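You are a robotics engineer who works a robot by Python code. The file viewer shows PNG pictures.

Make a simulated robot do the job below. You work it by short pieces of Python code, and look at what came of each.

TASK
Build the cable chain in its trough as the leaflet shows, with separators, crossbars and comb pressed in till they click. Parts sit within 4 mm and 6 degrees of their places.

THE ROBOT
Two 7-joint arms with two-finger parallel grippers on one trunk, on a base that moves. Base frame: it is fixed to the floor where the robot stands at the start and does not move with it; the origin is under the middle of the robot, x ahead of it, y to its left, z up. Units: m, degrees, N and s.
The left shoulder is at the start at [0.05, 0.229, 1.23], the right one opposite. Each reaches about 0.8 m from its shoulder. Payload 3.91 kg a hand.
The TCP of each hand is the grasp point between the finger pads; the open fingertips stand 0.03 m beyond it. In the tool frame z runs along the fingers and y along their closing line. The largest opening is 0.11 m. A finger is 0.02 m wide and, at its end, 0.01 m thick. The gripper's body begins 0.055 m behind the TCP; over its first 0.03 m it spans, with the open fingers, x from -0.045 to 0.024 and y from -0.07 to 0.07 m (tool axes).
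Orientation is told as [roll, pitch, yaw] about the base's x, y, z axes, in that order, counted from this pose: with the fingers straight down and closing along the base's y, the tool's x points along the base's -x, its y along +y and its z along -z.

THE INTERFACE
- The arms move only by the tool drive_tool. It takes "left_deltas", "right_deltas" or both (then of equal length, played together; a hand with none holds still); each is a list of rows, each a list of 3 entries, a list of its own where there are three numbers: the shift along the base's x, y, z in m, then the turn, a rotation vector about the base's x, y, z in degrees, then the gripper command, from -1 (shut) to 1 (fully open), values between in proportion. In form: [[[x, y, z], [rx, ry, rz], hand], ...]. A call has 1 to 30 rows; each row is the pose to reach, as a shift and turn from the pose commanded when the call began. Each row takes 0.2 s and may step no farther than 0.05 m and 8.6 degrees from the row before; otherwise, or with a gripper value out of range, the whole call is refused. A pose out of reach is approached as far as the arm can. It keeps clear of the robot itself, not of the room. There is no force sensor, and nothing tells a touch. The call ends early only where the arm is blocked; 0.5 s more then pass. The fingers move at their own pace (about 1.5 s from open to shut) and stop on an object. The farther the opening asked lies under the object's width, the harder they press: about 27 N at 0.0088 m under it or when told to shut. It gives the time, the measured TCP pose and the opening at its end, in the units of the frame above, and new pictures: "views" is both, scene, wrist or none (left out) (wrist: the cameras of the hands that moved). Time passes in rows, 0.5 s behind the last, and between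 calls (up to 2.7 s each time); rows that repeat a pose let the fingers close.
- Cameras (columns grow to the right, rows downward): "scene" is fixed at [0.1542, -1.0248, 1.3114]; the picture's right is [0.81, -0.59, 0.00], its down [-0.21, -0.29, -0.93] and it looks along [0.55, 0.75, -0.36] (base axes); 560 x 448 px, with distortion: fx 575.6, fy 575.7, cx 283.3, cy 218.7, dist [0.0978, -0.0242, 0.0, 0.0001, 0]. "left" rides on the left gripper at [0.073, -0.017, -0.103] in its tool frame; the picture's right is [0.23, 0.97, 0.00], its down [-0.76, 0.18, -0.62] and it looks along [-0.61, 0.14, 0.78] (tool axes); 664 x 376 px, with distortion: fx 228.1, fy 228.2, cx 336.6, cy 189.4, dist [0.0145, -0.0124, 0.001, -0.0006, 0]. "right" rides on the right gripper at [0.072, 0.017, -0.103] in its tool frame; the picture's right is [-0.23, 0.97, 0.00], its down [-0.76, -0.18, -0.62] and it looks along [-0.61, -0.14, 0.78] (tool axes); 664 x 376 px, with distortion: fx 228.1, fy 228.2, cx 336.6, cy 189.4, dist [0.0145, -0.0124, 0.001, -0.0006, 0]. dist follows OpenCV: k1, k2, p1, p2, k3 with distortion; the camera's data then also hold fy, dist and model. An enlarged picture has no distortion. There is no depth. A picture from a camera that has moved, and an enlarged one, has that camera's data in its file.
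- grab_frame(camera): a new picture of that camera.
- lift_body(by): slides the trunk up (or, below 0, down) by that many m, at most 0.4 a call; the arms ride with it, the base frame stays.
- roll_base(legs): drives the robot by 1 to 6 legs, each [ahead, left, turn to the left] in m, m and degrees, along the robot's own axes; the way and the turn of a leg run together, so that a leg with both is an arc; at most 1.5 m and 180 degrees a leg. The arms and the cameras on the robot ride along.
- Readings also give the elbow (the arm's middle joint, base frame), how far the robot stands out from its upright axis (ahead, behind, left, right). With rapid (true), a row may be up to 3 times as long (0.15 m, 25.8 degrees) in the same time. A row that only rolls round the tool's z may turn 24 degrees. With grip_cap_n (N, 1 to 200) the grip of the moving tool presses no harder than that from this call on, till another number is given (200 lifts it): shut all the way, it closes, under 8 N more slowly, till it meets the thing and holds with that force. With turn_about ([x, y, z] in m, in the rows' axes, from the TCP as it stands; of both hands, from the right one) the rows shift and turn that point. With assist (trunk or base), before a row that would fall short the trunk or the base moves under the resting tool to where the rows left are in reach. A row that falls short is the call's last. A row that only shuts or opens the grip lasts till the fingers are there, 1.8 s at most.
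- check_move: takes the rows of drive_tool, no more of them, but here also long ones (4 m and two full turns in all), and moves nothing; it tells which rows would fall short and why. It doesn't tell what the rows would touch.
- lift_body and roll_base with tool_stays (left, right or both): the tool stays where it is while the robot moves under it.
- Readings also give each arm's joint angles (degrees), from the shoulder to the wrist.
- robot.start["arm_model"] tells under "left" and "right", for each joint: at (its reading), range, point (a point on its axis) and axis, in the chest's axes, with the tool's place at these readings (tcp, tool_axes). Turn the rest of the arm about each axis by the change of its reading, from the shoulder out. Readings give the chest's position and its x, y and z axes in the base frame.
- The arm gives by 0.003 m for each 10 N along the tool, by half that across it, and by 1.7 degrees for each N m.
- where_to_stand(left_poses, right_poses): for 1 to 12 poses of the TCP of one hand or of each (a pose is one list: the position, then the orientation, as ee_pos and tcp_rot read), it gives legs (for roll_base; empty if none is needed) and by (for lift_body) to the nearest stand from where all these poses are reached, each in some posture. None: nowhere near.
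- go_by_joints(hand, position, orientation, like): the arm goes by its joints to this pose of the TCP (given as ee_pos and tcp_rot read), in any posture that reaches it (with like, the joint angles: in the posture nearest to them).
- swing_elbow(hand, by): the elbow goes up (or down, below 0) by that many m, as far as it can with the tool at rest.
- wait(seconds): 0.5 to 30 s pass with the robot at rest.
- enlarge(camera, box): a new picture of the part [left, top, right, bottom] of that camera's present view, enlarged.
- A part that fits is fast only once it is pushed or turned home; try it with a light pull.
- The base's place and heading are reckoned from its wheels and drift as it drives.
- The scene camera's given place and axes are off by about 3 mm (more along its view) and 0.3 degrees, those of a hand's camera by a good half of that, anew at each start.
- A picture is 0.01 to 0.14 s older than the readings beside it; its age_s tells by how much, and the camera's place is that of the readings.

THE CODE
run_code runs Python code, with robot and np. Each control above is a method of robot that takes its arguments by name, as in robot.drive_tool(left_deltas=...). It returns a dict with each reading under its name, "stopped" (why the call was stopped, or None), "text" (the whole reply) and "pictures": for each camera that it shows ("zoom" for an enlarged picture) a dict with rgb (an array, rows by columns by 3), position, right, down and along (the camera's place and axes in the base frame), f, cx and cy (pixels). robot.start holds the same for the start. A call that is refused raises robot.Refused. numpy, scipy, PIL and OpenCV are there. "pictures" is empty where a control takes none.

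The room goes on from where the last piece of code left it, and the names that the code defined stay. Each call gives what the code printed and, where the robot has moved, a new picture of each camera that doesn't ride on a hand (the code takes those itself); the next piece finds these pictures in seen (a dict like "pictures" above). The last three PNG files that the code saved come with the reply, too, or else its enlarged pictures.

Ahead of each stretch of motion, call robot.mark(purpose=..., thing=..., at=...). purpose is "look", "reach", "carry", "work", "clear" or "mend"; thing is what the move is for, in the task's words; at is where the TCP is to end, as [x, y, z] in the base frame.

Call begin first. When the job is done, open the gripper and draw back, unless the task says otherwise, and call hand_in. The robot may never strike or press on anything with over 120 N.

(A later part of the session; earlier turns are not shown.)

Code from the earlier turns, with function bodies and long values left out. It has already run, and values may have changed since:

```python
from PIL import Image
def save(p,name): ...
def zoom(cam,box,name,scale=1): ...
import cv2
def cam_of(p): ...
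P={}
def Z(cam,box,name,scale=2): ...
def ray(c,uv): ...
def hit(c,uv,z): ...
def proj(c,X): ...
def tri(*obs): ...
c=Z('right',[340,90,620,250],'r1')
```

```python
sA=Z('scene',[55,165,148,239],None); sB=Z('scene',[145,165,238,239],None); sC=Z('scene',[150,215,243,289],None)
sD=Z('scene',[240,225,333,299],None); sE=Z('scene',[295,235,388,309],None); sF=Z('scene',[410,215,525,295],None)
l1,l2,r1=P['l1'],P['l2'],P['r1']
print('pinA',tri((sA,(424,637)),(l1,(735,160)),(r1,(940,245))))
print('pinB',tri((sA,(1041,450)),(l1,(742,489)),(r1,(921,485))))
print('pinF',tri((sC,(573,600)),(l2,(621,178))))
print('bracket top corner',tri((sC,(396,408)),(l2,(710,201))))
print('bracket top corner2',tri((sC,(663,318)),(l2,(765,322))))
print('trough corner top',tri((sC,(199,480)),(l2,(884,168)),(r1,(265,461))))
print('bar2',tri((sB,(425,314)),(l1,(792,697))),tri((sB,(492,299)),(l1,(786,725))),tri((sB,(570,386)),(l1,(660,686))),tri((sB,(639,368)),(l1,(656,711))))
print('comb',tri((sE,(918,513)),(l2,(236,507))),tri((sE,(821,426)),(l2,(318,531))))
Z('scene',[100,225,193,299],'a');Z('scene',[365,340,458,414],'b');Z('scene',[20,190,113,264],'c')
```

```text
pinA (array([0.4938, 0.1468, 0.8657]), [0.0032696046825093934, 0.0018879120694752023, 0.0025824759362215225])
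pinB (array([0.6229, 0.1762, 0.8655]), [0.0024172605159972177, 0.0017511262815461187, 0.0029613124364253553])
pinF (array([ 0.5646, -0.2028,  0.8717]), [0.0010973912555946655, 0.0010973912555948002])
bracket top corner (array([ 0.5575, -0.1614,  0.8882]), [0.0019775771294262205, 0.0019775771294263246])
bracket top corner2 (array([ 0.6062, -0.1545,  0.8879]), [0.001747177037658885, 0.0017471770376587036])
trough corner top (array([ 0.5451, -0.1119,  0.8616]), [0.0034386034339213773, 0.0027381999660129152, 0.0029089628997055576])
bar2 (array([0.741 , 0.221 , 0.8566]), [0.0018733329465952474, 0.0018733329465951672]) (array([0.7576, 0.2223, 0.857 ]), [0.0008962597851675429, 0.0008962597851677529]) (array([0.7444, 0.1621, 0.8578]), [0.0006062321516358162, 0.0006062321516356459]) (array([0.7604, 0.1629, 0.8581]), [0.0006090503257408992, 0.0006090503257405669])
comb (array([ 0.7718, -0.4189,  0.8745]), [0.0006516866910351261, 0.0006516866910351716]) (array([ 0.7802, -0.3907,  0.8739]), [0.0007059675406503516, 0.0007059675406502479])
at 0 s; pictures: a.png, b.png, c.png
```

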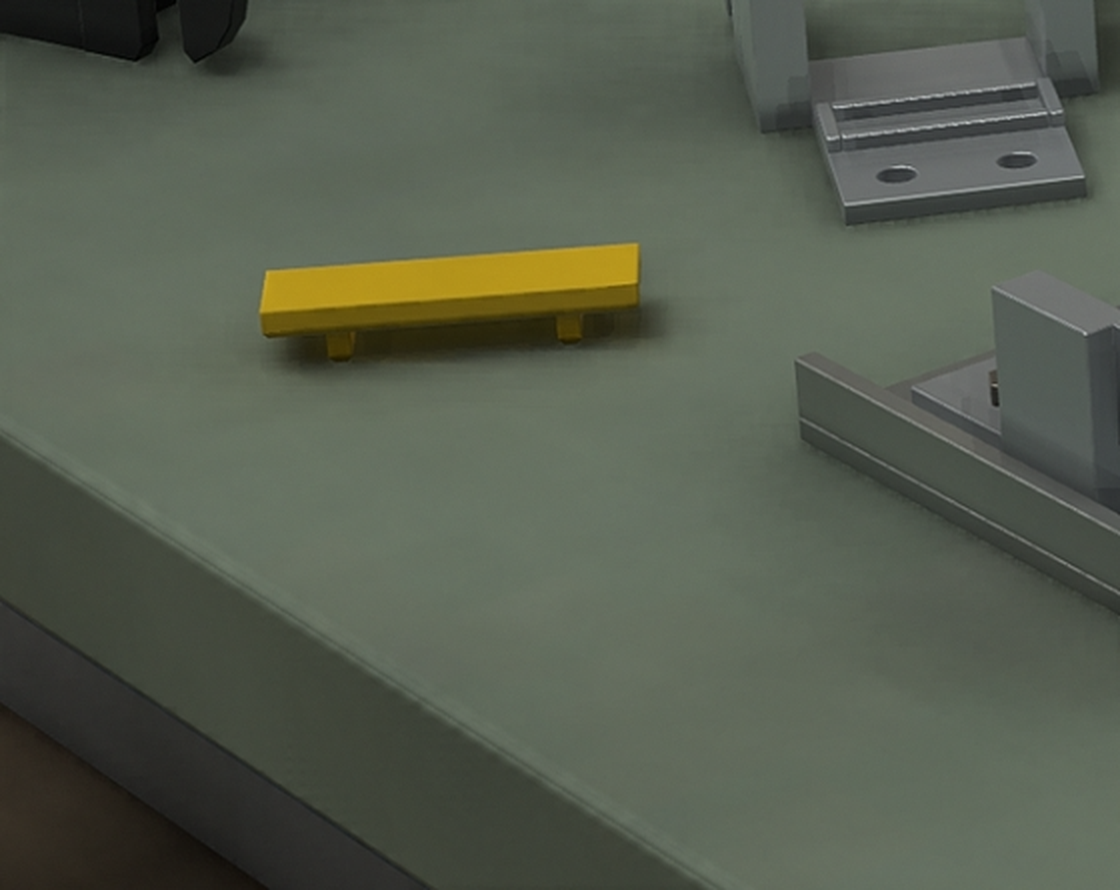

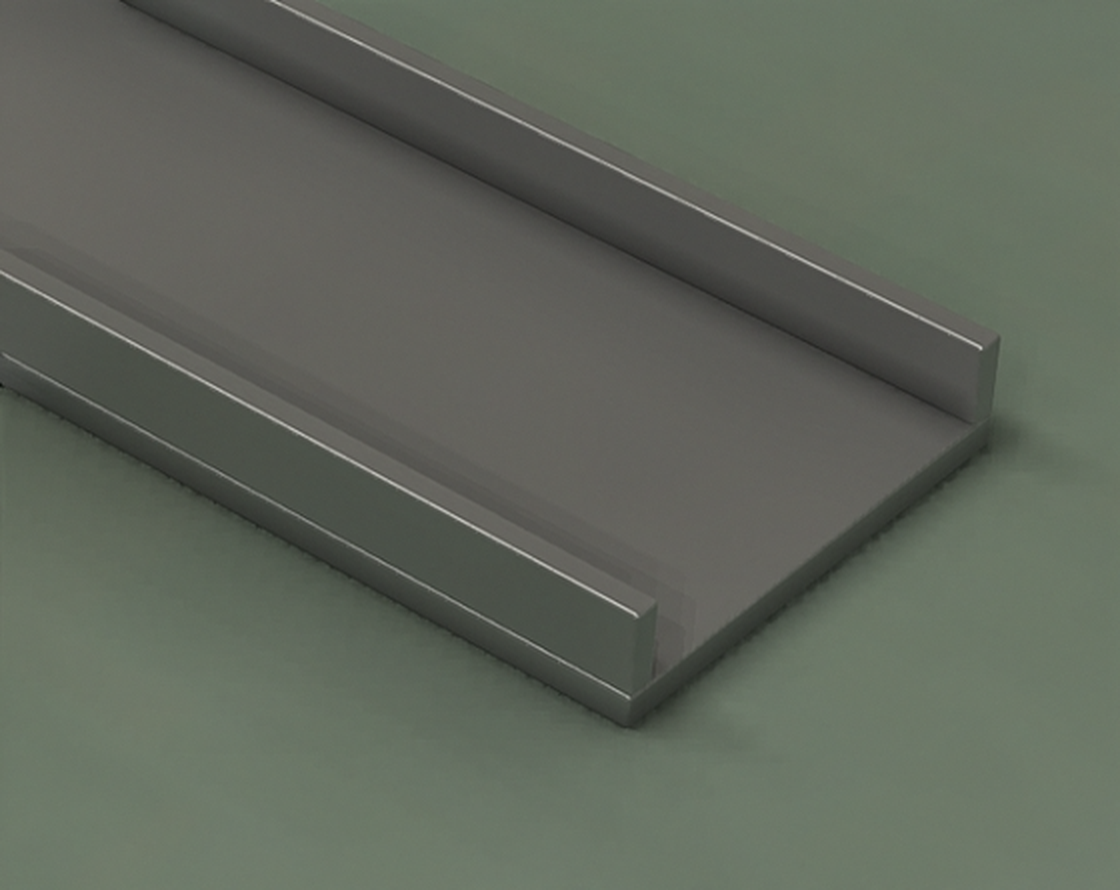

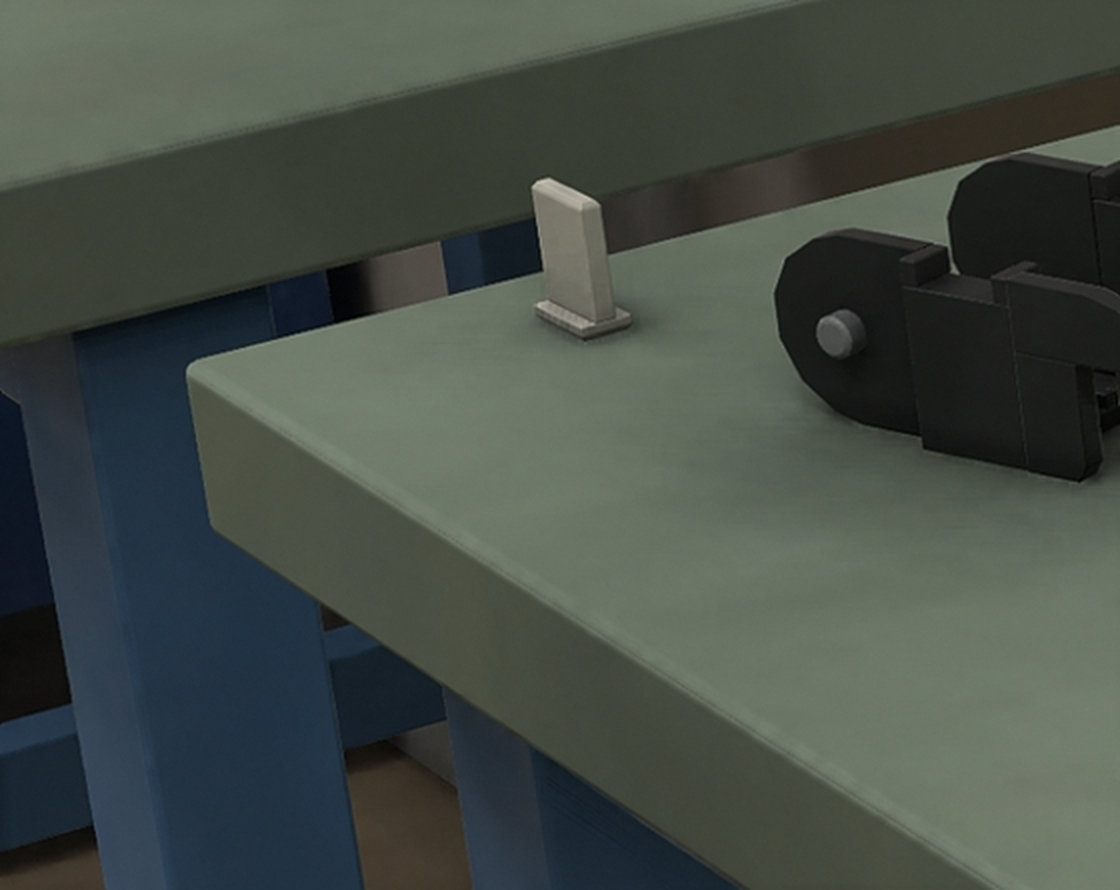

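```python
sG,sH,sI=P['a'],P['b'],P['c']
zt=0.849
S=cam_of(robot.start['pictures']['scene']); print(S)
for n,c,uv in [('trough NL',sC,(205,561)),('trough NR',sH,(628,727)),('trough FR',sH,(988,449)),('table corner',sI,(188,368)),('table edge',sG,(720,888)),
 ('leaf L',sB,(897,520)),('leaf R',sE,(907,309)),('leaf back R',sF,(128,215)),
 ('sep1',sA,(172,626)),('sep3',sD,(375,483)),('sep4',sF,(73,394)),('sep5',sF,(338,295)),('comb',sE,(865,622)),('linkD',sE,(338,571)),('linkD',sE,(447,518)),('linkE',sF,(529,528)),('linkE',sF,(662,552)),
 ('linkA',sA,(511,749)),('linkA',sA,(616,771)),('linkB',sA,(945,484)),('linkB',sA,(1000,513)),('linkC',sB,(860,318)),('linkC',sB,(927,347)),('endbr',sC,(250,343)),('endbr',sC,(489,316)),('endbr',sC,(164,250)),('endbr',sC,(501,212))]:
    print(n,hit(c,uv,zt))
for n,c,uvs in [('bar1',sG,[(266,270),(639,243),(638,283),(261,313)]),('bar2',sB,[(425,314),(492,299),(639,368),(570,386)]),('bar3',sD,[(105,193),(456,210),(443,251),(87,233)]),('bar4',sF,[(219,543),(292,527),(502,660),(428,680)]),('bar5',sF,[(1022,331),(1005,360)])]:
    q=np.array([hit(c,uv,zt+0.009) for uv in uvs]); print(n,q.mean(0),np.linalg.norm(q-np.roll(q,1,0),axis=1))
S['img']=robot.start['pictures']['scene']['rgb']
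def topdown(c,x0,x1,y0,y1,z,res):
    xs=np.arange(x1,x0,-res); ys=np.arange(y1,y0,-res)
    X,Y=np.meshgrid(xs,ys,indexing='ij'); uv=proj(c,np.c_[X.ravel(),Y.ravel(),np.full(X.size,z)]).astype('float32')
    return cv2.remap(np.asarray(c['img']).astype('uint8'),uv[:,0].reshape(X.shape),uv[:,1].reshape(X.shape),cv2.INTER_CUBIC)
im=topdown(S,0.3,1.3,-0.9,0.4,zt,0.001)
for x in np.arange(0.3,1.31,0.1):
    r_=int((1.3-x)*1000); cv2.line(im,(0,r_),(1300,r_),(255,255,0),1); cv2.putText(im,'%.1f'%x,(0,r_-2),0,0.5,(255,255,0))
for y in np.arange(-0.9,0.41,0.1):
    r_=int((0.4-y)*1000); cv2.line(im,(r_,0),(r_,1000),(255,255,0),1); cv2.putText(im,'%.1f'%y,(r_,15),0,0.5,(255,255,0))
Image.fromarray(im).save('a.png')
```

```text
{'position': array([ 0.1542, -1.0248,  1.3114]), 'right': array([ 0.8099, -0.5865,  0.    ]), 'down': array([-0.2128, -0.2938, -0.9319]), 'along': array([ 0.5466,  0.7548, -0.3627]), 'f': 575.6, 'cx': 283.3, 'cy': 218.7, 'fy': 575.7, 'dist': array([ 0.0978, -0.0242,  0.    ,  0.0001,  0.    ]), 'model': 'radial', 'age_s': 0.103}
trough NL [ 0.5479 -0.1137  0.849 ]
trough NR [ 0.6259 -0.6506  0.849 ]
trough FR [ 0.6916 -0.642   0.849 ]
table corner [0.4098 0.2433 0.849 ]
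table edge [ 0.4783 -0.2358  0.849 ]
leaf L [0.7711 0.0785 0.849 ]
leaf R [ 0.8559 -0.3318  0.849 ]
leaf back R [ 1.0421 -0.2935  0.849 ]
sep1 [0.4743 0.2234 0.849 ]
sep3 [ 0.6955 -0.2391  0.849 ]
sep4 [ 0.9637 -0.3488  0.849 ]
sep5 [ 1.0441 -0.3471  0.849 ]
comb [ 0.7794 -0.4028  0.849 ]
linkD [ 0.7292 -0.3474  0.849 ]
linkD [ 0.7525 -0.3439  0.849 ]
linkE [ 0.9863 -0.4393  0.849 ]
linkE [ 0.9977 -0.4601  0.849 ]
linkA [0.5041 0.1275 0.849 ]
linkA [0.5154 0.1067 0.849 ]
linkB [0.6198 0.2128 0.849 ]
linkB [0.6219 0.1911 0.849 ]
linkC [0.8263 0.1895 0.849 ]
linkC [0.8282 0.1649 0.849 ]
endbr [ 0.5902 -0.0413  0.849 ]
endbr [ 0.6274 -0.0544  0.849 ]
endbr [0.5956 0.0035 0.849 ]
endbr [ 0.6501 -0.0151  0.849 ]
bar1 [ 0.5216 -0.0432  0.858 ] [0.0169 0.0582 0.016  0.058 ]
bar2 [0.7516 0.1922 0.858 ] [0.058  0.0157 0.0571 0.0165]
bar3 [ 0.7268 -0.1649  0.858 ] [0.0164 0.058  0.0166 0.0581]
bar4 [ 0.9213 -0.4519  0.858 ] [0.0585 0.0162 0.0577 0.0166]
bar5 [ 1.1135 -0.4536  0.858 ] [0.0163 0.0163]
at 0 s; pictures: a.png
```

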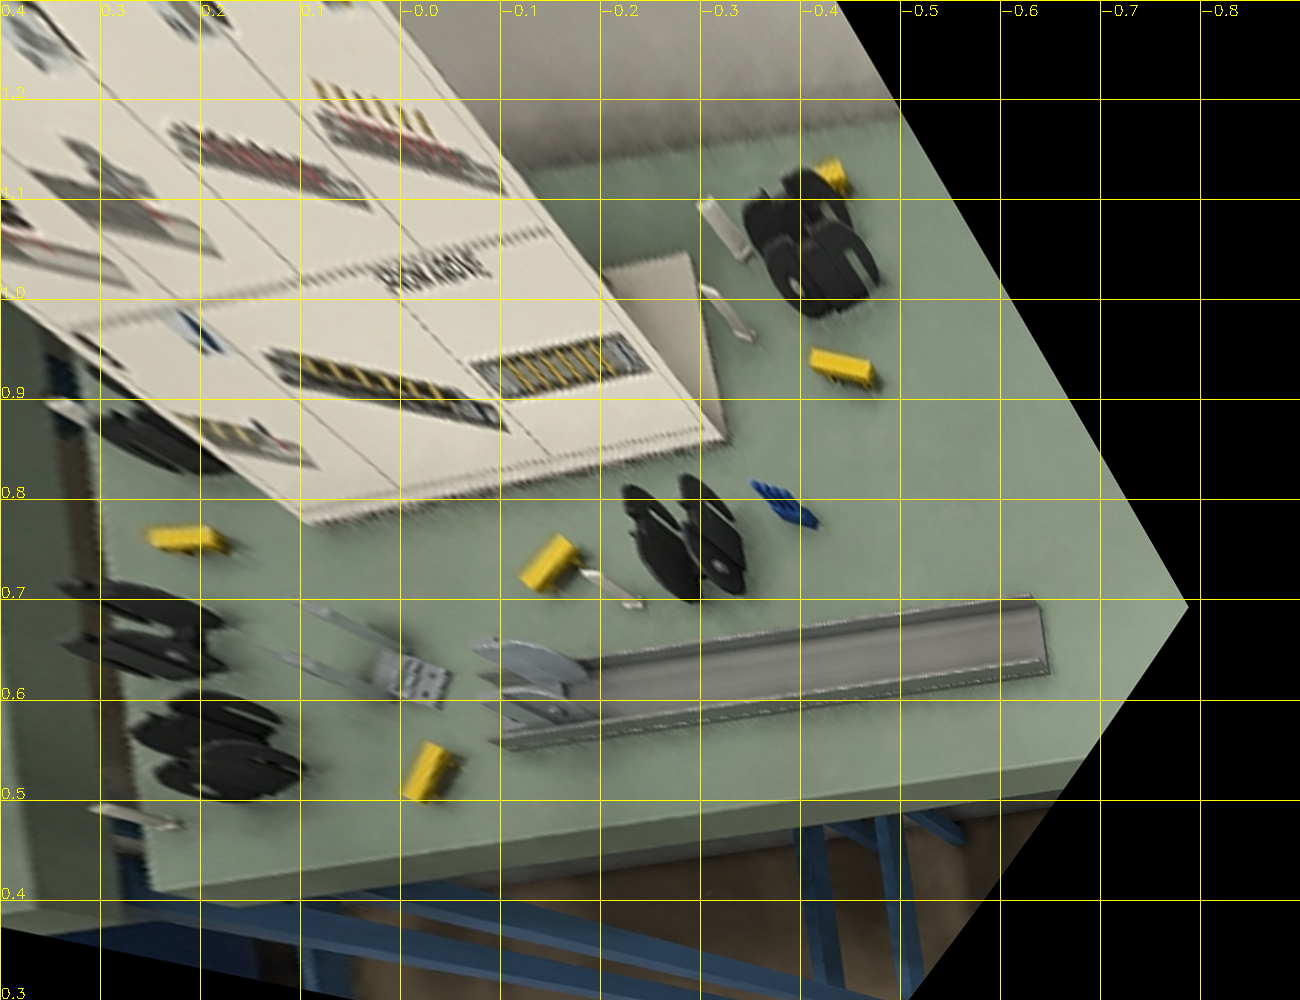

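```python
import time
def on_plane(c,uv,p0,n):
    d=ray(c,uv); return c['position']+d*((p0-c['position'])@n)/(d@n)
def face(c,b0,b1,pts,off=0):
    a=hit(c,b0,zt);b=hit(c,b1,zt);e=(b-a)/np.linalg.norm(b-a);n=np.cross(e,[0,0,1]);m=(a+b)/2
    if n@(m-c['position'])<0:n=-n
    print('len',np.linalg.norm(b-a),'yaw',np.degrees(np.arctan2(e[1],e[0])))
    for nm,uv,o in pts:
        X=on_plane(c,uv,m+n*o/1000,n); print(nm,round((X-m)@e*1000,1),round((X[2]-zt)*1000,1))
face(sF,(529,528),(662,552),[('notchL',(546,376),0),('notchR',(680,399),0),('lugLL',(551,347),0),('lugLR',(568,350),0),('lugRL',(668,366),0),('lugRR',(685,368),0),('slotL',(753,456),0),('slotR',(806,465),0),('slotLb',(742,548),0),('slotLbb',(727,563),0),('slotRb',(793,558),0),('slotRbb',(806,569),0),('tip',(878,476),0),('pin',(437,418),1),('pinend',(349,412),5),('far lugLL',(595,253),48),('far lugRR',(724,274),48)])
for rows in ([[[-0.02*i,0.18,-0.28],[0,0,0],1] for i in range(1,12)],):
    print(robot.check_move(right_deltas=rows)['text'])
Z('scene',[440,222,510,278],'a');Z('scene',[80,185,150,241],'b');Z('scene',[115,170,185,226],'c')
for k in 'abc':
    im=P[k]['img'].astype(float); Image.fromarray((255*(im/255)**0.55).astype('uint8')).save(k+'.png')
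```

```text
len 0.0237114332163994 yaw -61.18602789642328
notchL -12.2 30.7
notchR 11.4 30.7
lugLL -12.0 36.5
lugLR -8.9 36.5
lugRL 8.6 36.7
lugRR 11.6 36.8
slotL 25.2 22.0
slotR 34.3 22.0
slotLb 25.5 3.6
slotLbb 23.3 0.1
slotRb 34.4 3.5
slotRbb 36.8 1.8
tip 46.6 22.3
pin -30.6 18.3
pinend -47.0 14.6
far lugLL -11.4 36.9
far lugRR 12.0 36.9
right hand would fall short: row 5, 6, 7, 8, 9, 10, 11 (row 5: the arm would meet the robot's body; short by 0.005 m and 0.0 degrees; no clear posture reaches the last pose from here; it does with the base -0.141 m ahead and 0.141 to the left; with assist the robot looks for a place from which the rows are in reach)
at 0 s; pictures: scene, a.png, b.png, c.png
```

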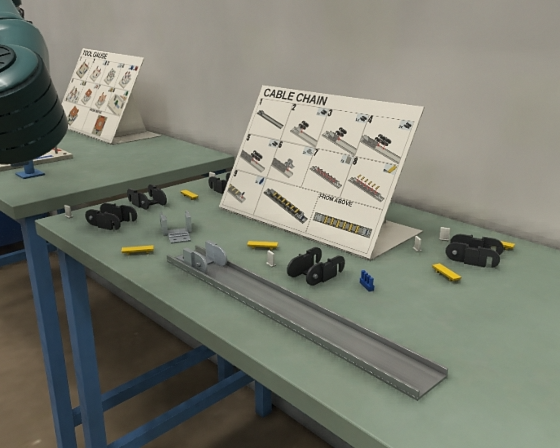

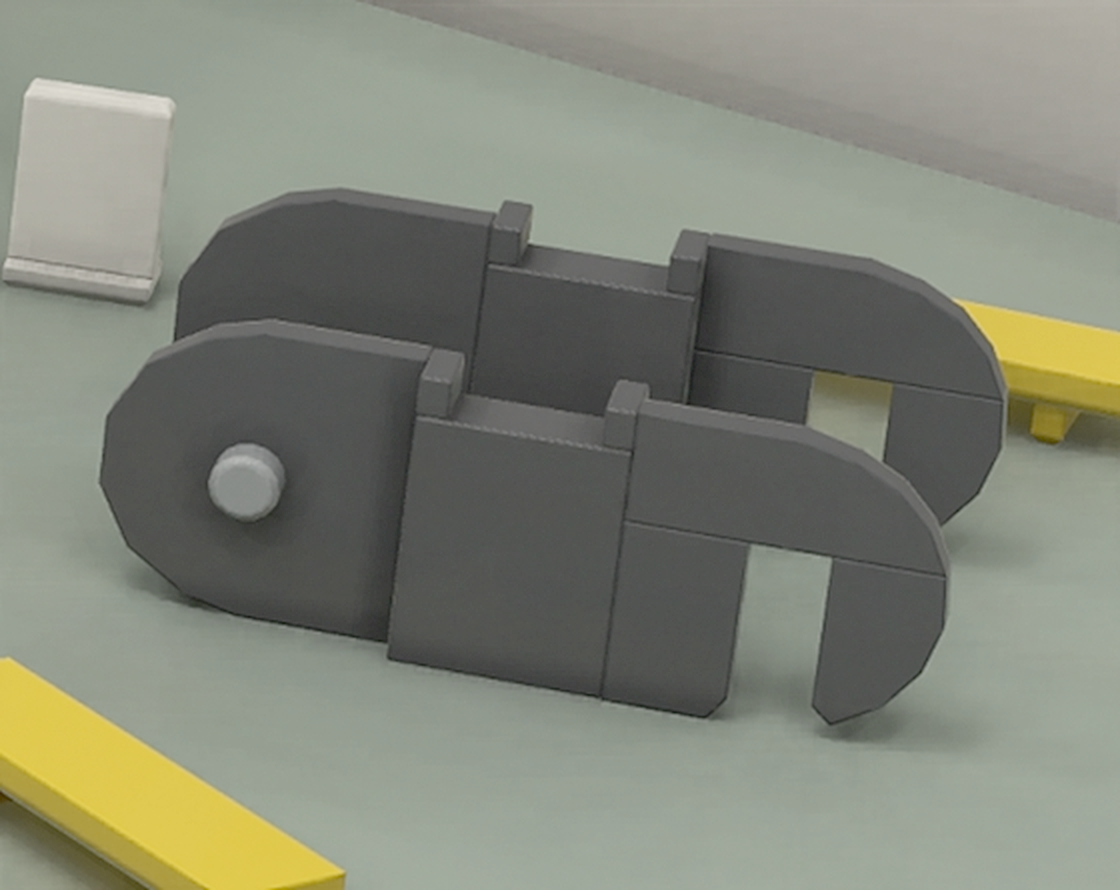

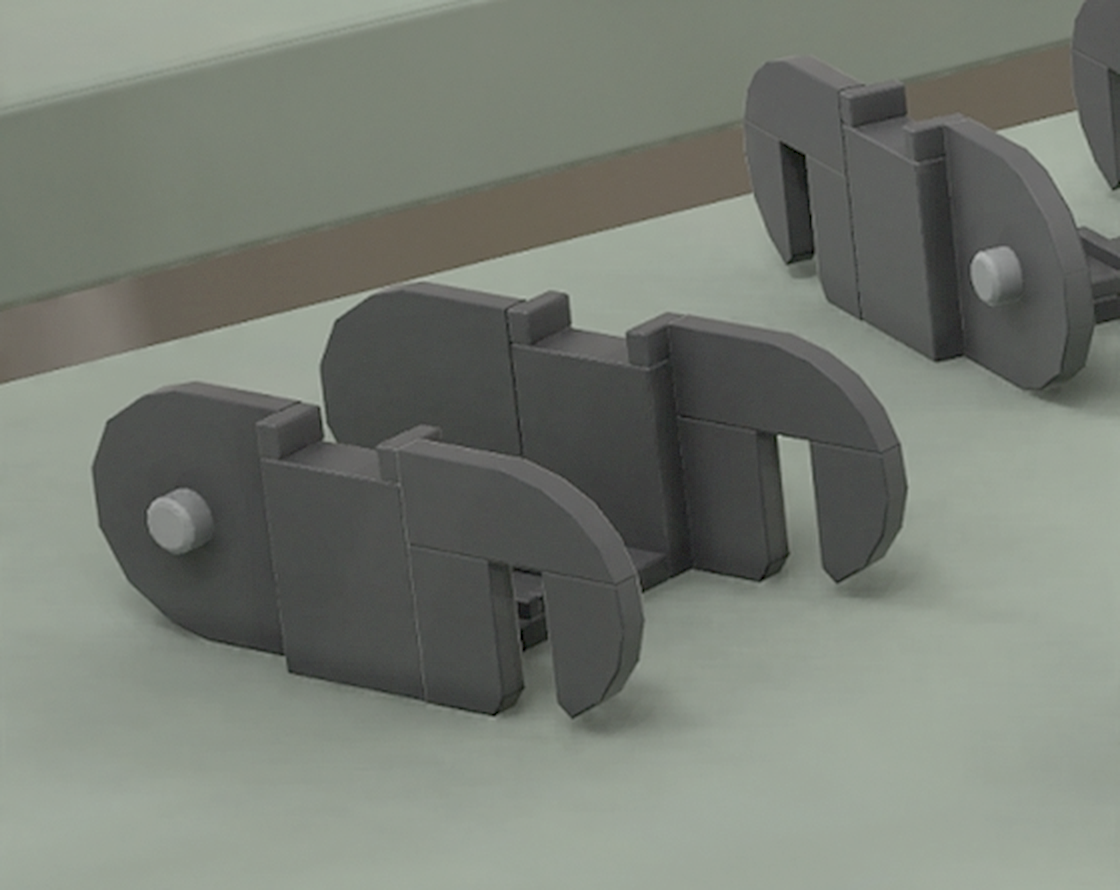

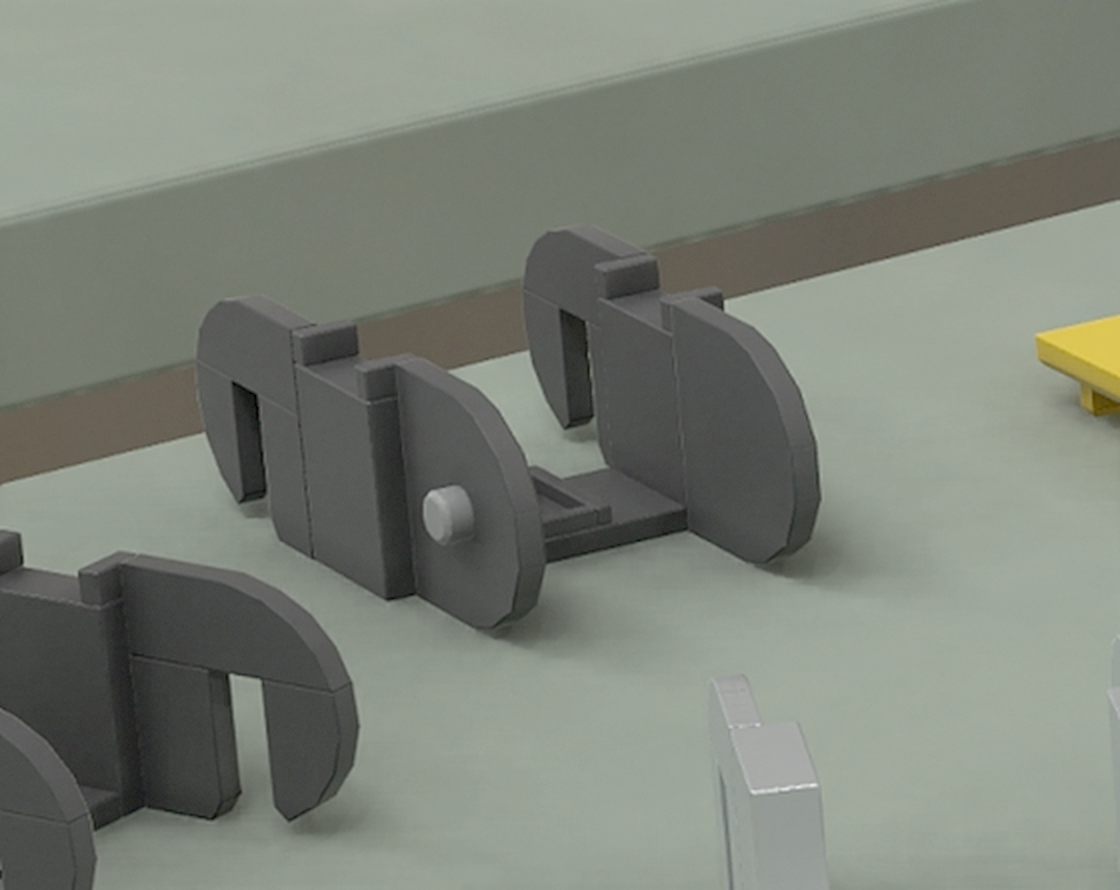

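```python
lib=r'''
import numpy as np, cv2
from scipy.spatial import ConvexHull
from scipy.spatial.transform import Rotation as Rot
from scipy.optimize import least_squares
from scipy.ndimage import map_coordinates, gaussian_filter
from PIL import Image
def prism(poly,axis,a,b):
    poly=np.array(poly,float); n=len(poly)
    A=np.insert(poly,axis,a,axis=1);B=np.insert(poly,axis,b,axis=1)
    return np.vstack([A,B])/1000
def box(u0,u1,v0,v1,w0,w1): return prism([(u0,v0),(u1,v0),(u1,v1),(u0,v1)],2,w0,w1)
def frustum(u0,v0,w0,u1,v1,w1,cu=0,cv=0):
    return np.array([(cu-u0,cv-v0,w0),(cu+u0,cv-v0,w0),(cu+u0,cv+v0,w0),(cu-u0,cv+v0,w0),(cu-u1,cv-v1,w1),(cu+u1,cv-v1,w1),(cu+u1,cv+v1,w1),(cu-u1,cv+v1,w1)],float)/1000
def Tm(p,R=np.eye(3)):
    T=np.eye(4);T[:3,:3]=R;T[:3,3]=p;return T
def Rz(d): return Rot.from_euler('z',d,degrees=True).as_matrix()
def Rv(v): return Rot.from_rotvec(np.radians(v)).as_matrix()
def Txyz(x,y,z,yaw): return Tm([x,y,z],Rz(yaw))
def ap(T,X): return np.asarray(X)@T[:3,:3].T+T[:3,3]
def place(T,pieces): return [ap(T,p) for p in pieces]
def ptopo(V):
    n=len(V)//2;c=V.mean(0);faces=[list(range(n)),list(range(n,2*n))]+[[i,(i+1)%n,n+(i+1)%n,n+i] for i in range(n)]
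    N=[];D=[]
    for f in faces:
        Q=V[f];m=Q.mean(0);nn=np.cross(Q-m,np.roll(Q,-1,0)-m).sum(0);nn/=np.linalg.norm(nn)+1e-30
        if nn@(m-c)<0:nn=-nn
        N.append(nn);D.append(nn@m)
    E=[]
    for i in range(n):
        j=(i+1)%n
        E+=[(i,j,0,2+i),(n+i,n+j,1,2+i),(i,n+i,2+i,2+(i-1)%n)]
    return np.array(N),np.array(D),E
def blocked(o,X,planes,eps=1e-4):
    d=X-o;out=np.zeros(len(X),bool)
    for N,D in planes:
        den=d@N.T;num=(D-eps)-N@o
        with np.errstate(divide='ignore',invalid='ignore'): t=num/den
        tin=np.where(den<0,t,-np.inf).max(1);tout=np.where(den>0,t,np.inf).min(1)
        out|=(tin<tout)&(tin<1)&(tout>0)
    return out
def inside(X,planes,eps):
    out=np.zeros(len(X),bool)
    for N,D in planes: out|=((X@N.T-D)<eps).all(1)
    return out
def proj(c,X):
    X=np.atleast_2d(X)-c['position']; z=X@c['along']; x=X@c['right']/z; y=X@c['down']/z
    if 'dist' in c and np.any(c['dist']):
        k1,k2,p1,p2,k3=c['dist']; r2=x*x+y*y; s=1+k1*r2+k2*r2*r2+k3*r2**3
        x,y=x*s+2*p1*x*y+p2*(r2+2*x*x), y*s+p1*(r2+2*y*y)+2*p2*x*y
    return np.c_[x*c['f']+c['cx'],y*c.get('fy',c['f'])+c['cy']]
def samples(c,pieces,occ=(),step=0.0012,sil_only=False,occ_margin=0.0007):
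    o=c['position'];tp=[ptopo(V) for V in pieces];pl=[(t[0],t[1]) for t in tp]
    off=np.cumsum([0]+[len(V) for V in pieces]);I=[];J=[];T=[];SIL=[];N1=[];N2=[];PI=[]
    for k,(V,(N,D,E)) in enumerate(zip(pieces,tp)):
        fr=N@o-D>0
        for i,j,f,g in E:
            if not(fr[f] or fr[g]):continue
            sil=fr[f]!=fr[g]
            if not sil and (sil_only or N[f]@N[g]>0.8):continue
            L=np.linalg.norm(V[i]-V[j]);m=max(1,int(L/step))
            for t in (np.arange(m)+.5)/m: I.append(off[k]+i);J.append(off[k]+j);T.append(t);SIL.append(sil);N1.append(N[f]);N2.append(N[g]);PI.append(k)
    I,J,T,SIL,N1,N2,PI=map(np.array,(I,J,T,SIL,N1,N2,PI));V=np.vstack(pieces)
    X=V[I]+(V[J]-V[I])*T[:,None]
    ok=~blocked(o,X,pl)
    # drop seams between flush pieces
    e=2.5e-4
    a=inside(X+e*(N1-N2),pl,0)&~inside(X+e*(N1+N2),pl,0); b=inside(X+e*(N2-N1),pl,0)&~inside(X+e*(N1+N2),pl,0)
    ok&=~(a^b)&~(a&b&False)
    ok&=~inside(X+e*(N1+N2),pl,0)
    if len(occ): ok&=~blocked(o,X,[ptopo(V_)[:2] for V_ in occ],-occ_margin) | False
    ok&=((X-o)@c['along'])>0.01
    uv=proj(c,X);h,w=c['img'].shape[:2]
    ok&=(uv[:,0]>6)&(uv[:,0]<w-7)&(uv[:,1]>6)&(uv[:,1]<h-7)
    if 'mask' in c:
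        ok&=c['mask'][np.clip(uv[:,1],0,h-1).astype(int),np.clip(uv[:,0],0,w-1).astype(int)]
    return I[ok],J[ok],T[ok],SIL[ok]
def gimg(c,sig):
    key='g%.1f'%sig
    if key not in c:
        im=(c['img'].astype('float32')/255)**0.6*255
        c[key]=cv2.GaussianBlur(im,(0,0),sig)
    return c[key]
def search(c,uv,nrm,tan,R,sig=1.2):
    im=gimg(c,sig);s=np.arange(-R-1,R+1.01,0.5);prof=0
    for k in(-3,-1.5,0,1.5,3):
        p=uv[:,None,:]+s[None,:,None]*nrm[:,None,:]+k*tan[:,None,:]
        prof=prof+cv2.remap(im,p[...,0].astype('float32'),p[...,1].astype('float32'),cv2.INTER_LINEAR,borderMode=cv2.BORDER_REPLICATE)/5
    g=np.linalg.norm(prof[:,2:]-prof[:,:-2],axis=2);s=s[1:-1]
    pk=np.zeros_like(g,bool);pk[:,1:-1]=(g[:,1:-1]>=g[:,:-2])&(g[:,1:-1]>g[:,2:])
    sc=np.sqrt(g)*pk*np.exp(-0.5*(s/(R*0.7))**2);k=sc.argmax(1).clip(1,len(s)-2);r=np.arange(len(uv))
    a,b,d=g[r,k-1],g[r,k],g[r,k+1];ds=np.clip(0.5*(a-d)/(a-2*b+d-1e-9),-1,1)*0.5
    return s[k]+ds,b*(sc.max(1)>0)
def fit(fun,x0,scale,Rs=(1.5,1.0,0.6,0.4,0.3),prior=None,gmin=1.5,step=0.0012,sil_only=False,verbose=False,extra=None):
    """fun(x)-> list of (cam,pieces,occluders); Rs search radii in mm"""
    x0=np.array(x0,float);x=x0.copy();scale=np.array(scale,float)*np.ones(len(x))
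    for R in Rs:
        data=[]
        for c,pcs,occ in fun(x):
            I,J,T,SIL=samples(c,pcs,occ,step,sil_only);V=np.vstack(pcs)
            if len(I)==0: data.append(None);continue
            X=V[I]+(V[J]-V[I])*T[:,None];uv=proj(c,X);tan=proj(c,X+(V[J]-V[I])*0.01)-uv
            tan/=np.linalg.norm(tan,axis=1)[:,None]+1e-12;nrm=np.c_[-tan[:,1],tan[:,0]]
            ppm=c['f']/np.median((X-c['position'])@c['along'])/1000
            s,g=search(c,uv,nrm,tan,max(2.5,R*ppm));ok=g>gmin
            data.append((I[ok],J[ok],T[ok],uv[ok]+s[ok,None]*nrm[ok],nrm[ok],np.sqrt(np.clip(g[ok]/12,0,1)),ppm,len(I)))
        def res(y,raw=False):
            out=[]
            xx=y*scale+x0
            for d,(c,pcs,occ) in zip(data,fun(xx)):
                if d is None: out.append(np.zeros(0));continue
                I,J,T,tg,nrm,w,ppm,n=d;V=np.vstack(pcs);r=((proj(c,V[I]+(V[J]-V[I])*T[:,None])-tg)*nrm).sum(1)/ppm
                if raw: out.append(r);continue
                k=max(R*0.35,0.08);out.append(w*np.sign(r)*k*np.sqrt(np.log1p((r/k)**2))/0.15)
            if raw:return out
            if prior is not None: out.append((xx-x0)/np.array(prior))
            if extra is not None: out.append(extra(xx))
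            return np.concatenate(out)
        sol=least_squares(res,(x-x0)/scale,diff_step=None,max_nfev=8,x_scale=1.0);x=sol.x*scale+x0
    rr=res(sol.x,True);info=[(len(r),d[7] if d else 0,round(float(np.median(np.abs(r))),3) if len(r) else None) for r,d in zip(rr,data)]
    try: sd=np.sqrt(np.diag(np.linalg.inv(sol.jac.T@sol.jac)))*scale
    except Exception: sd=None
    return x,info,sd
def overlay(c,sets,name=None,gamma=0.6,crop=None,up=1,occ=()):
    im=((c['img']/255.)**gamma*255).astype('uint8')
    if up!=1: im=cv2.resize(im,None,fx=up,fy=up,interpolation=cv2.INTER_CUBIC)
    im=np.ascontiguousarray(im);cols=[(255,0,0),(0,255,255),(255,0,255),(0,255,0),(255,255,0)];allv=[]
    for k,pcs in enumerate(sets):
        I,J,T,SIL=samples(c,pcs,occ,0.0007,occ_margin=0);V=np.vstack(pcs)
        if len(I)==0:continue
        uv=(proj(c,V[I]+(V[J]-V[I])*T[:,None])+.5)*up-.5;allv.append(uv)
        for p in uv: cv2.circle(im,(int(round(p[0]*16)),int(round(p[1]*16))),14,cols[k%5],-1,cv2.LINE_AA,4)
    if crop and allv:
        a=np.vstack(allv);x0,y0=np.maximum(a.min(0)-crop,0).astype(int);x1,y1=(a.max(0)+crop).astype(int);im=im[y0:y1,x0:x1]
    if name: Image.fromarray(im).save(name+'.png')
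    return im
def montage(ims,name,W=1500):
    rows=[];cur=[];w=0
    for im in ims:
        if cur and w+im.shape[1]>W: rows.append(cur);cur=[];w=0
        cur.append(im);w+=im.shape[1]+4
    rows.append(cur);Wm=max(sum(i.shape[1]+4 for i in r) for r in rows);out=[]
    for r in rows:
        h=max(i.shape[0] for i in r)+4;o=np.zeros((h,Wm,3),'uint8');x=0
        for i in r:o[:i.shape[0],x:x+i.shape[1]]=i;x+=i.shape[1]+4
        out.append(o)
    Image.fromarray(np.vstack(out)).save(name+'.png')
'''
open('lib.py','w').write(lib); exec(lib)
sE2,sA2,sB2=P['a'],P['b'],P['c']
face(sE2,(388,658),(600,697),[('p',p,5) for p in [(418,360),(258,332),(205,338),(150,365),(107,420),(101,483),(124,545),(180,595),(235,615),(386,641)]]+[('h',p,0) for p in [(636,412),(800,435),(860,462),(915,512),(945,577),(940,625),(915,675),(870,712),(831,724),(814,704),(832,558),(749,544),(727,693),(707,716)]]+[('pin',p,0.5) for p in [(209,487),(279,487),(244,519),(244,455)]])
```

```text
len 0.02361780128869299 yaw -61.67648022420674
p -13.2 35.3
p -31.1 35.4
p -36.9 33.5
p -42.7 29.0
p -46.9 21.2
p -46.8 13.2
p -43.4 5.9
p -36.4 0.8
p -30.0 -0.4
p -12.9 -0.2
h 11.6 35.6
h 29.2 36.2
h 35.9 34.2
h 42.4 29.4
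h 46.5 22.2
h 46.7 16.3
h 44.9 9.7
h 40.7 4.2
h 36.8 1.9
h 34.7 4.0
h 34.4 22.1
h 25.5 22.0
h 25.3 3.4
h 23.6 0.1
pin -33.9 17.1
pin -26.2 18.6
pin -29.6 13.8
pin -30.5 21.8
at 0 s; pictures: none, as the robot has not moved
```

```python
LP=dict(a=12.,Wo=29.,Wi=19.5,Hm=31.,Hl=37.,li=8.7,lo=11.7,vi=24.,vo=24.5,r=17.6,hs=22.,sw=4.5,pr=4.,pv=28.5,ft=4.,H=36.,rh=17.3,su=11.5,sv=6.5,sh=6.,st=2.)
def hookplate(q,s,x0=None):
    a=q['a'] if x0 is None else x0;r=q['rh'];sw=q['sw'];hs=q['hs'];H=q['H'];k=r/17.3
    v0,v1=sorted([s*q['vo'],s*q['Wo']])
    return [prism([(-a,hs),(-a,H),(-29.6,H),(-30-6.3*k,34.2),(-30-12.8*k,29.4),(-30-16.9*k,hs)],1,v0,v1),
      prism([(-a,0),(-a,hs),(-30+sw,hs),(-30+sw,3),(-30+sw+2,0)],1,v0,v1),
      prism([(-30-sw,hs),(-30-16.9*k,hs),(-30-17.1*k,16.3),(-30-15.3*k,9.7),(-30-11*k,4.2),(-37,1.9),(-30-sw,4)],1,v0,v1)]
def pinplate(q,s):
    ang=np.radians(np.linspace(90,-90,8));r=q['r'];v0,v1=sorted([s*q['Wi'],s*q['vi']]);p0,p1=sorted([s*q['vi'],s*q['pv']])
    th=np.linspace(0,2*np.pi,12,endpoint=False)
    return [prism([(q['a'],18+r)]+[(30+r*np.cos(t),18+r*np.sin(t)) for t in ang]+[(q['a'],18-r)],1,v0,v1),
      prism(np.c_[30+q['pr']*np.cos(th),18+q['pr']*np.sin(th)]*1.0,1,p0,p1)]
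def link(q=None):
    q=q or LP;out=[]
    for s in(1,-1):
        v0,v1=sorted([s*q['Wi'],s*q['Wo']])
        out+=[box(-q['a'],q['a'],v0,v1,0,q['Hm']),box(q['li'],q['lo'],v0,v1,q['Hm'],q['Hl']),box(-q['lo'],-q['li'],v0,v1,q['Hm'],q['Hl'])]
        out+=hookplate(q,s)+pinplate(q,s)
    out.append(box(-q['a'],q['a'],-q['Wi'],q['Wi'],0,q['ft']))
    su,sv,st,f,h=q['su'],q['sv'],q['st'],q['ft'],q['sh']
    out+=[box(-su,su,sv-st,sv,f,h),box(-su,su,-sv,-sv+st,f,h),box(su-st,su,-sv+st,sv-st,f,h),box(-su,-su+st,-sv+st,sv-st,f,h)]
    return out
def init_link(c,b0,b1,hook_right):
    a=hit(c,b0,zt);b=hit(c,b1,zt);e=(b-a)/np.linalg.norm(b-a);n=np.cross(e,[0,0,1]);m=(a+b)/2
    if n@(m-c['position'])<0:n=-n
    if hook_right:e=-e
    m=m+0.029*n; return [m[0],m[1],zt,np.degrees(np.arctan2(e[1],e[0]))]
sD2=Z('scene',[280,238,350,294],None); sC2=Z('scene',[195,160,255,208],None)
L0={'A':(sA2,init_link(sA,(511,749),(616,771),True)),'B':(sB2,init_link(sA,(945,484),(1000,513),False)),'D':(sD2,init_link(sE,(338,571),(447,518),True)),'E':(sE2,init_link(sF,(529,528),(662,552),True))}
M=link();LS={}
t=time.time()
for k,(c,x0) in L0.items():
    x,info,sd=fit(lambda x:[(c,place(Txyz(x[0],x[1],zt,x[2]),M),[])],[x0[0],x0[1],x0[3]],[.001,.001,1],Rs=(3,2,1.5,1,.6,.4))
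    LS[k]=x;print(k,np.array(x0),x,info,time.time()-t)
montage([overlay(L0[k][0],[place(Txyz(LS[k][0],LS[k][1],zt,LS[k][2]),M)],crop=20) for k in LS],'a',1800)
```

```text
A [  0.5352   0.131    0.849  118.5591] [  0.5347   0.1299 118.2536] [(689, 790, 0.155)] 0.5387585163116455
B [  0.6497   0.2048   0.849  -84.3635] [  0.6494   0.2025 -86.7509] [(727, 856, 0.147)] 1.0292127132415771
D [   0.7366   -0.317     0.849  -171.5195] [   0.7353   -0.3177 -169.6943] [(707, 814, 0.124)] 1.5079069137573242
E [  1.0174  -0.4357   0.849  118.814 ] [  1.0166  -0.4365 118.1819] [(667, 735, 0.136)] 1.9589505195617676
at 0 s; pictures: a.png
```

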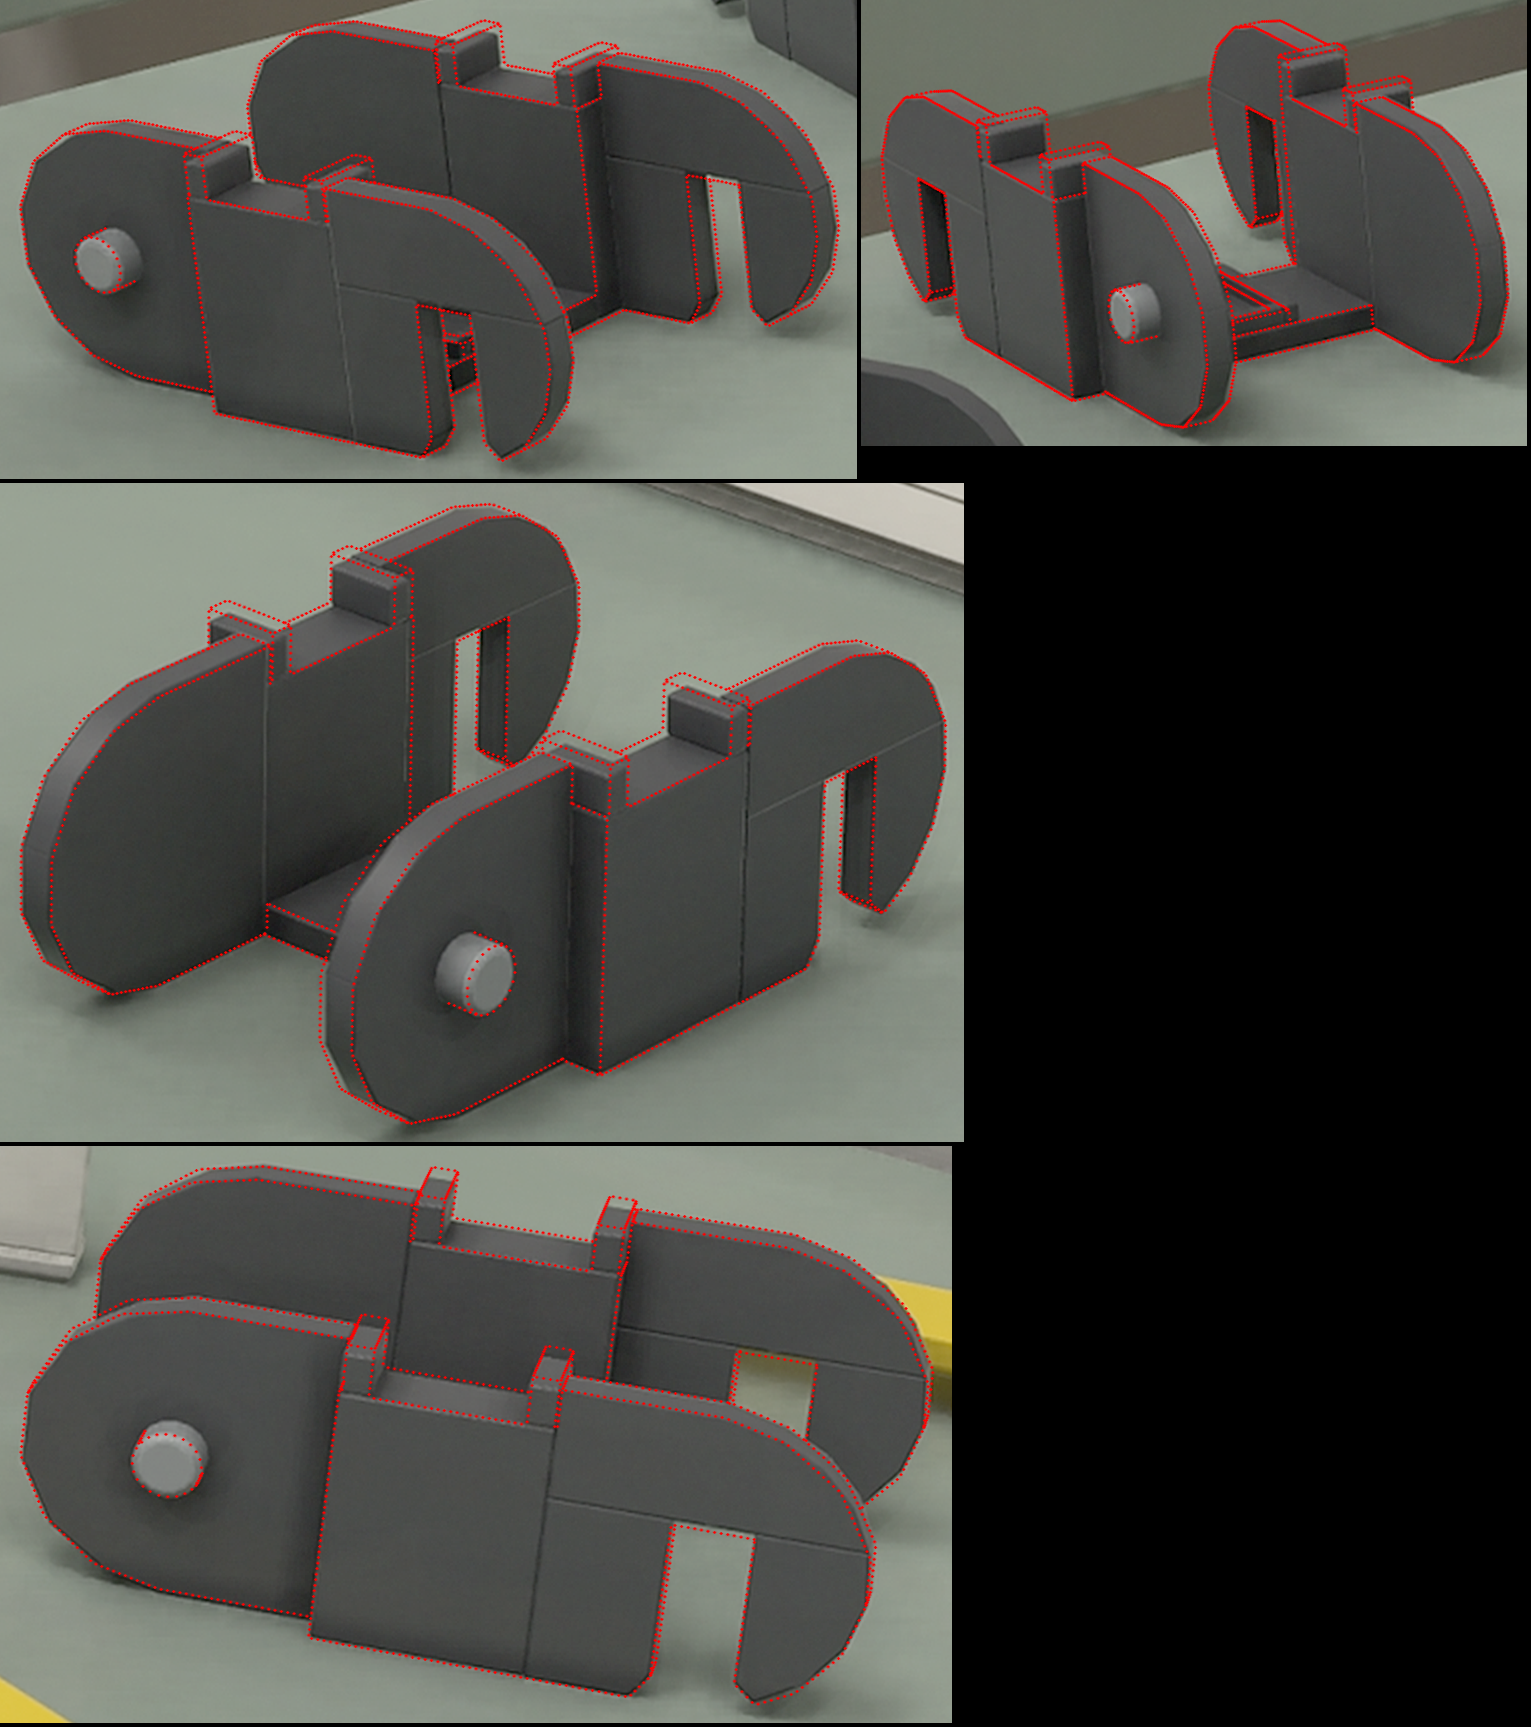

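```python
LP['Hl']=35.7;LP['H']=35.6
keys=['a','Wo','Wi','Hm','Hl','li','lo','vi','vo','r','hs','sw','ft','H','rh','su','sv','sh','st','pv','pr']
def fun(x):
    q=dict(LP);q.update(zip(keys,x[13:]));M=link(q)
    return [(L0[k][0],place(Txyz(x[3*i],x[3*i+1],x[12],x[3*i+2]),M),[]) for i,k in enumerate(LS)]
x0=np.r_[np.concatenate(list(LS.values())),zt,[LP[k] for k in keys]]
t=time.time()
x,info,sd=fit(fun,x0,[.001,.001,1]*4+[.001]+[1]*len(keys),Rs=(.8,.6,.4,.3),prior=[1,1,100]*4+[1]+[2]*len(keys))
print(time.time()-t,info,x[:13],sd[:13]);print({k:(round(v,2),round(s,2)) for k,v,s in zip(keys,x[13:],sd[13:])})
montage([overlay(c,[p],crop=20) for c,p,_ in fun(x)][1:3],'a',1800)
```

```text
3.8931150436401367 [(744, 768, 0.091), (812, 849, 0.086), (737, 778, 0.084), (636, 682, 0.087)] [   0.5388    0.1424  118.5752    0.6547    0.2161  -86.6115    0.7418   -0.31   -169.7342    1.0261   -0.4301  118.3155    0.8441] [0.0002 0.0005 0.0319 0.0002 0.0006 0.0224 0.0003 0.0003 0.0237 0.0004 0.0003 0.0287 0.0002]
{'a': (np.float64(12.33), np.float64(0.02)), 'Wo': (np.float64(29.18), np.float64(0.02)), 'Wi': (np.float64(20.13), np.float64(0.02)), 'Hm': (np.float64(30.75), np.float64(0.02)), 'Hl': (np.float64(35.82), np.float64(0.02)), 'li': (np.float64(8.31), np.float64(0.03)), 'lo': (np.float64(12.26), np.float64(0.04)), 'vi': (np.float64(24.43), np.float64(0.02)), 'vo': (np.float64(24.94), np.float64(0.02)), 'r': (np.float64(18.02), np.float64(0.02)), 'hs': (np.float64(22.49), np.float64(0.03)), 'sw': (np.float64(4.64), np.float64(0.02)), 'ft': (np.float64(3.41), np.float64(0.04)), 'H': (np.float64(36.04), np.float64(0.02)), 'rh': (np.float64(17.65), np.float64(0.03)), 'su': (np.float64(10.14), np.float64(0.11)), 'sv': (np.float64(6.36), np.float64(0.07)), 'sh': (np.float64(5.77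), np.float64(0.04)), 'st': (np.float64(-0.0), np.float64(0.08)), 'pv': (np.float64(28.45), np.float64(0.07)), 'pr': (np.float64(4.08), np.float64(0.04))}
at 0 s; pictures: a.png
```

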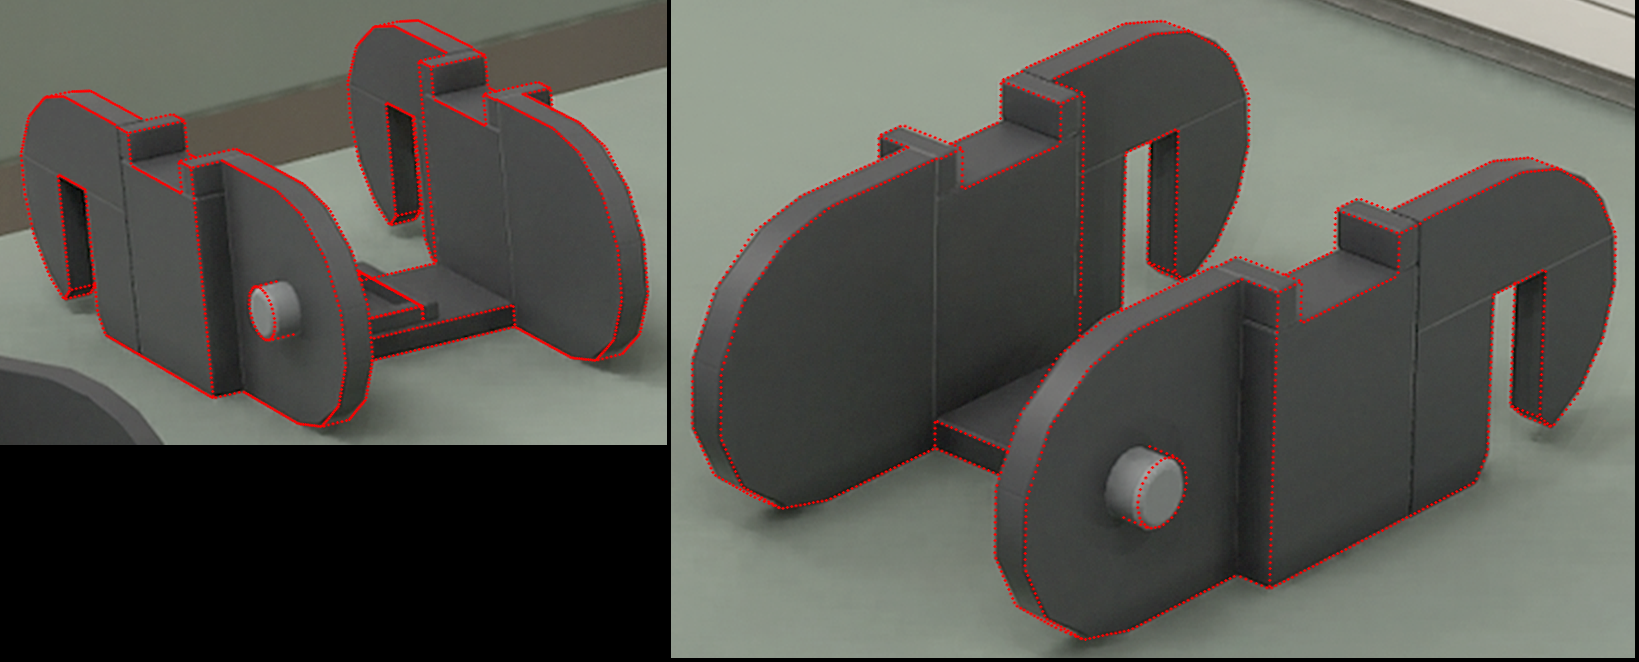

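```python
LP.update(a=12.15,Wo=29.05,Wi=20.1,Hm=30.8,Hl=35.8,li=8.45,lo=12.1,vi=24.35,vo=24.95,r=17.9,hs=22.5,sw=4.65,ft=3.5,H=35.9,rh=17.6,su=11.5,sv=7.5,sh=6,st=2,pv=28.4,pr=4)
zt=0.8445
def ZC(cam,u,v,w,name=None,scale=2):
    h=w*0.8 if cam=='scene' else w*376/664
    return Z(cam,[u-w/2,v-h/2,u+w/2,v+h/2],name,scale)
def gam(c,g=0.6): return ((c['img']/255.)**g*255).astype('uint8')
def cropc(c,w,h,up=1):
    H,W=c['img'].shape[:2];im=gam(c,0.8)[H//2-h//2:H//2+h//2,W//2-w//2:W//2+w//2]
    return cv2.resize(im,None,fx=up,fy=up,interpolation=cv2.INTER_CUBIC)
ss={k:ZC('scene',u,v,50) for k,(u,v) in dict(s1=(68,211),s3=(270,258),s4=(418,243),s5=(444,233),b1=(138,249),b2=(190,194),b3=(263,244),b4=(447,272),b5=(507,245),cb=(367,281),eb=(177,228)).items()}
print(ss['s1']['f'])
montage([cropc(ss[k],400,500) for k in ['s1','s3','s4','s5']]+[cropc(ss[k],800,500) for k in ['b1','b4']],'a',1650)
montage([cropc(ss['cb'],600,700),cropc(ss['eb'],900,800)],'b',1650)
```

```text
12958.0
at 0 s; pictures: a.png, b.png
```

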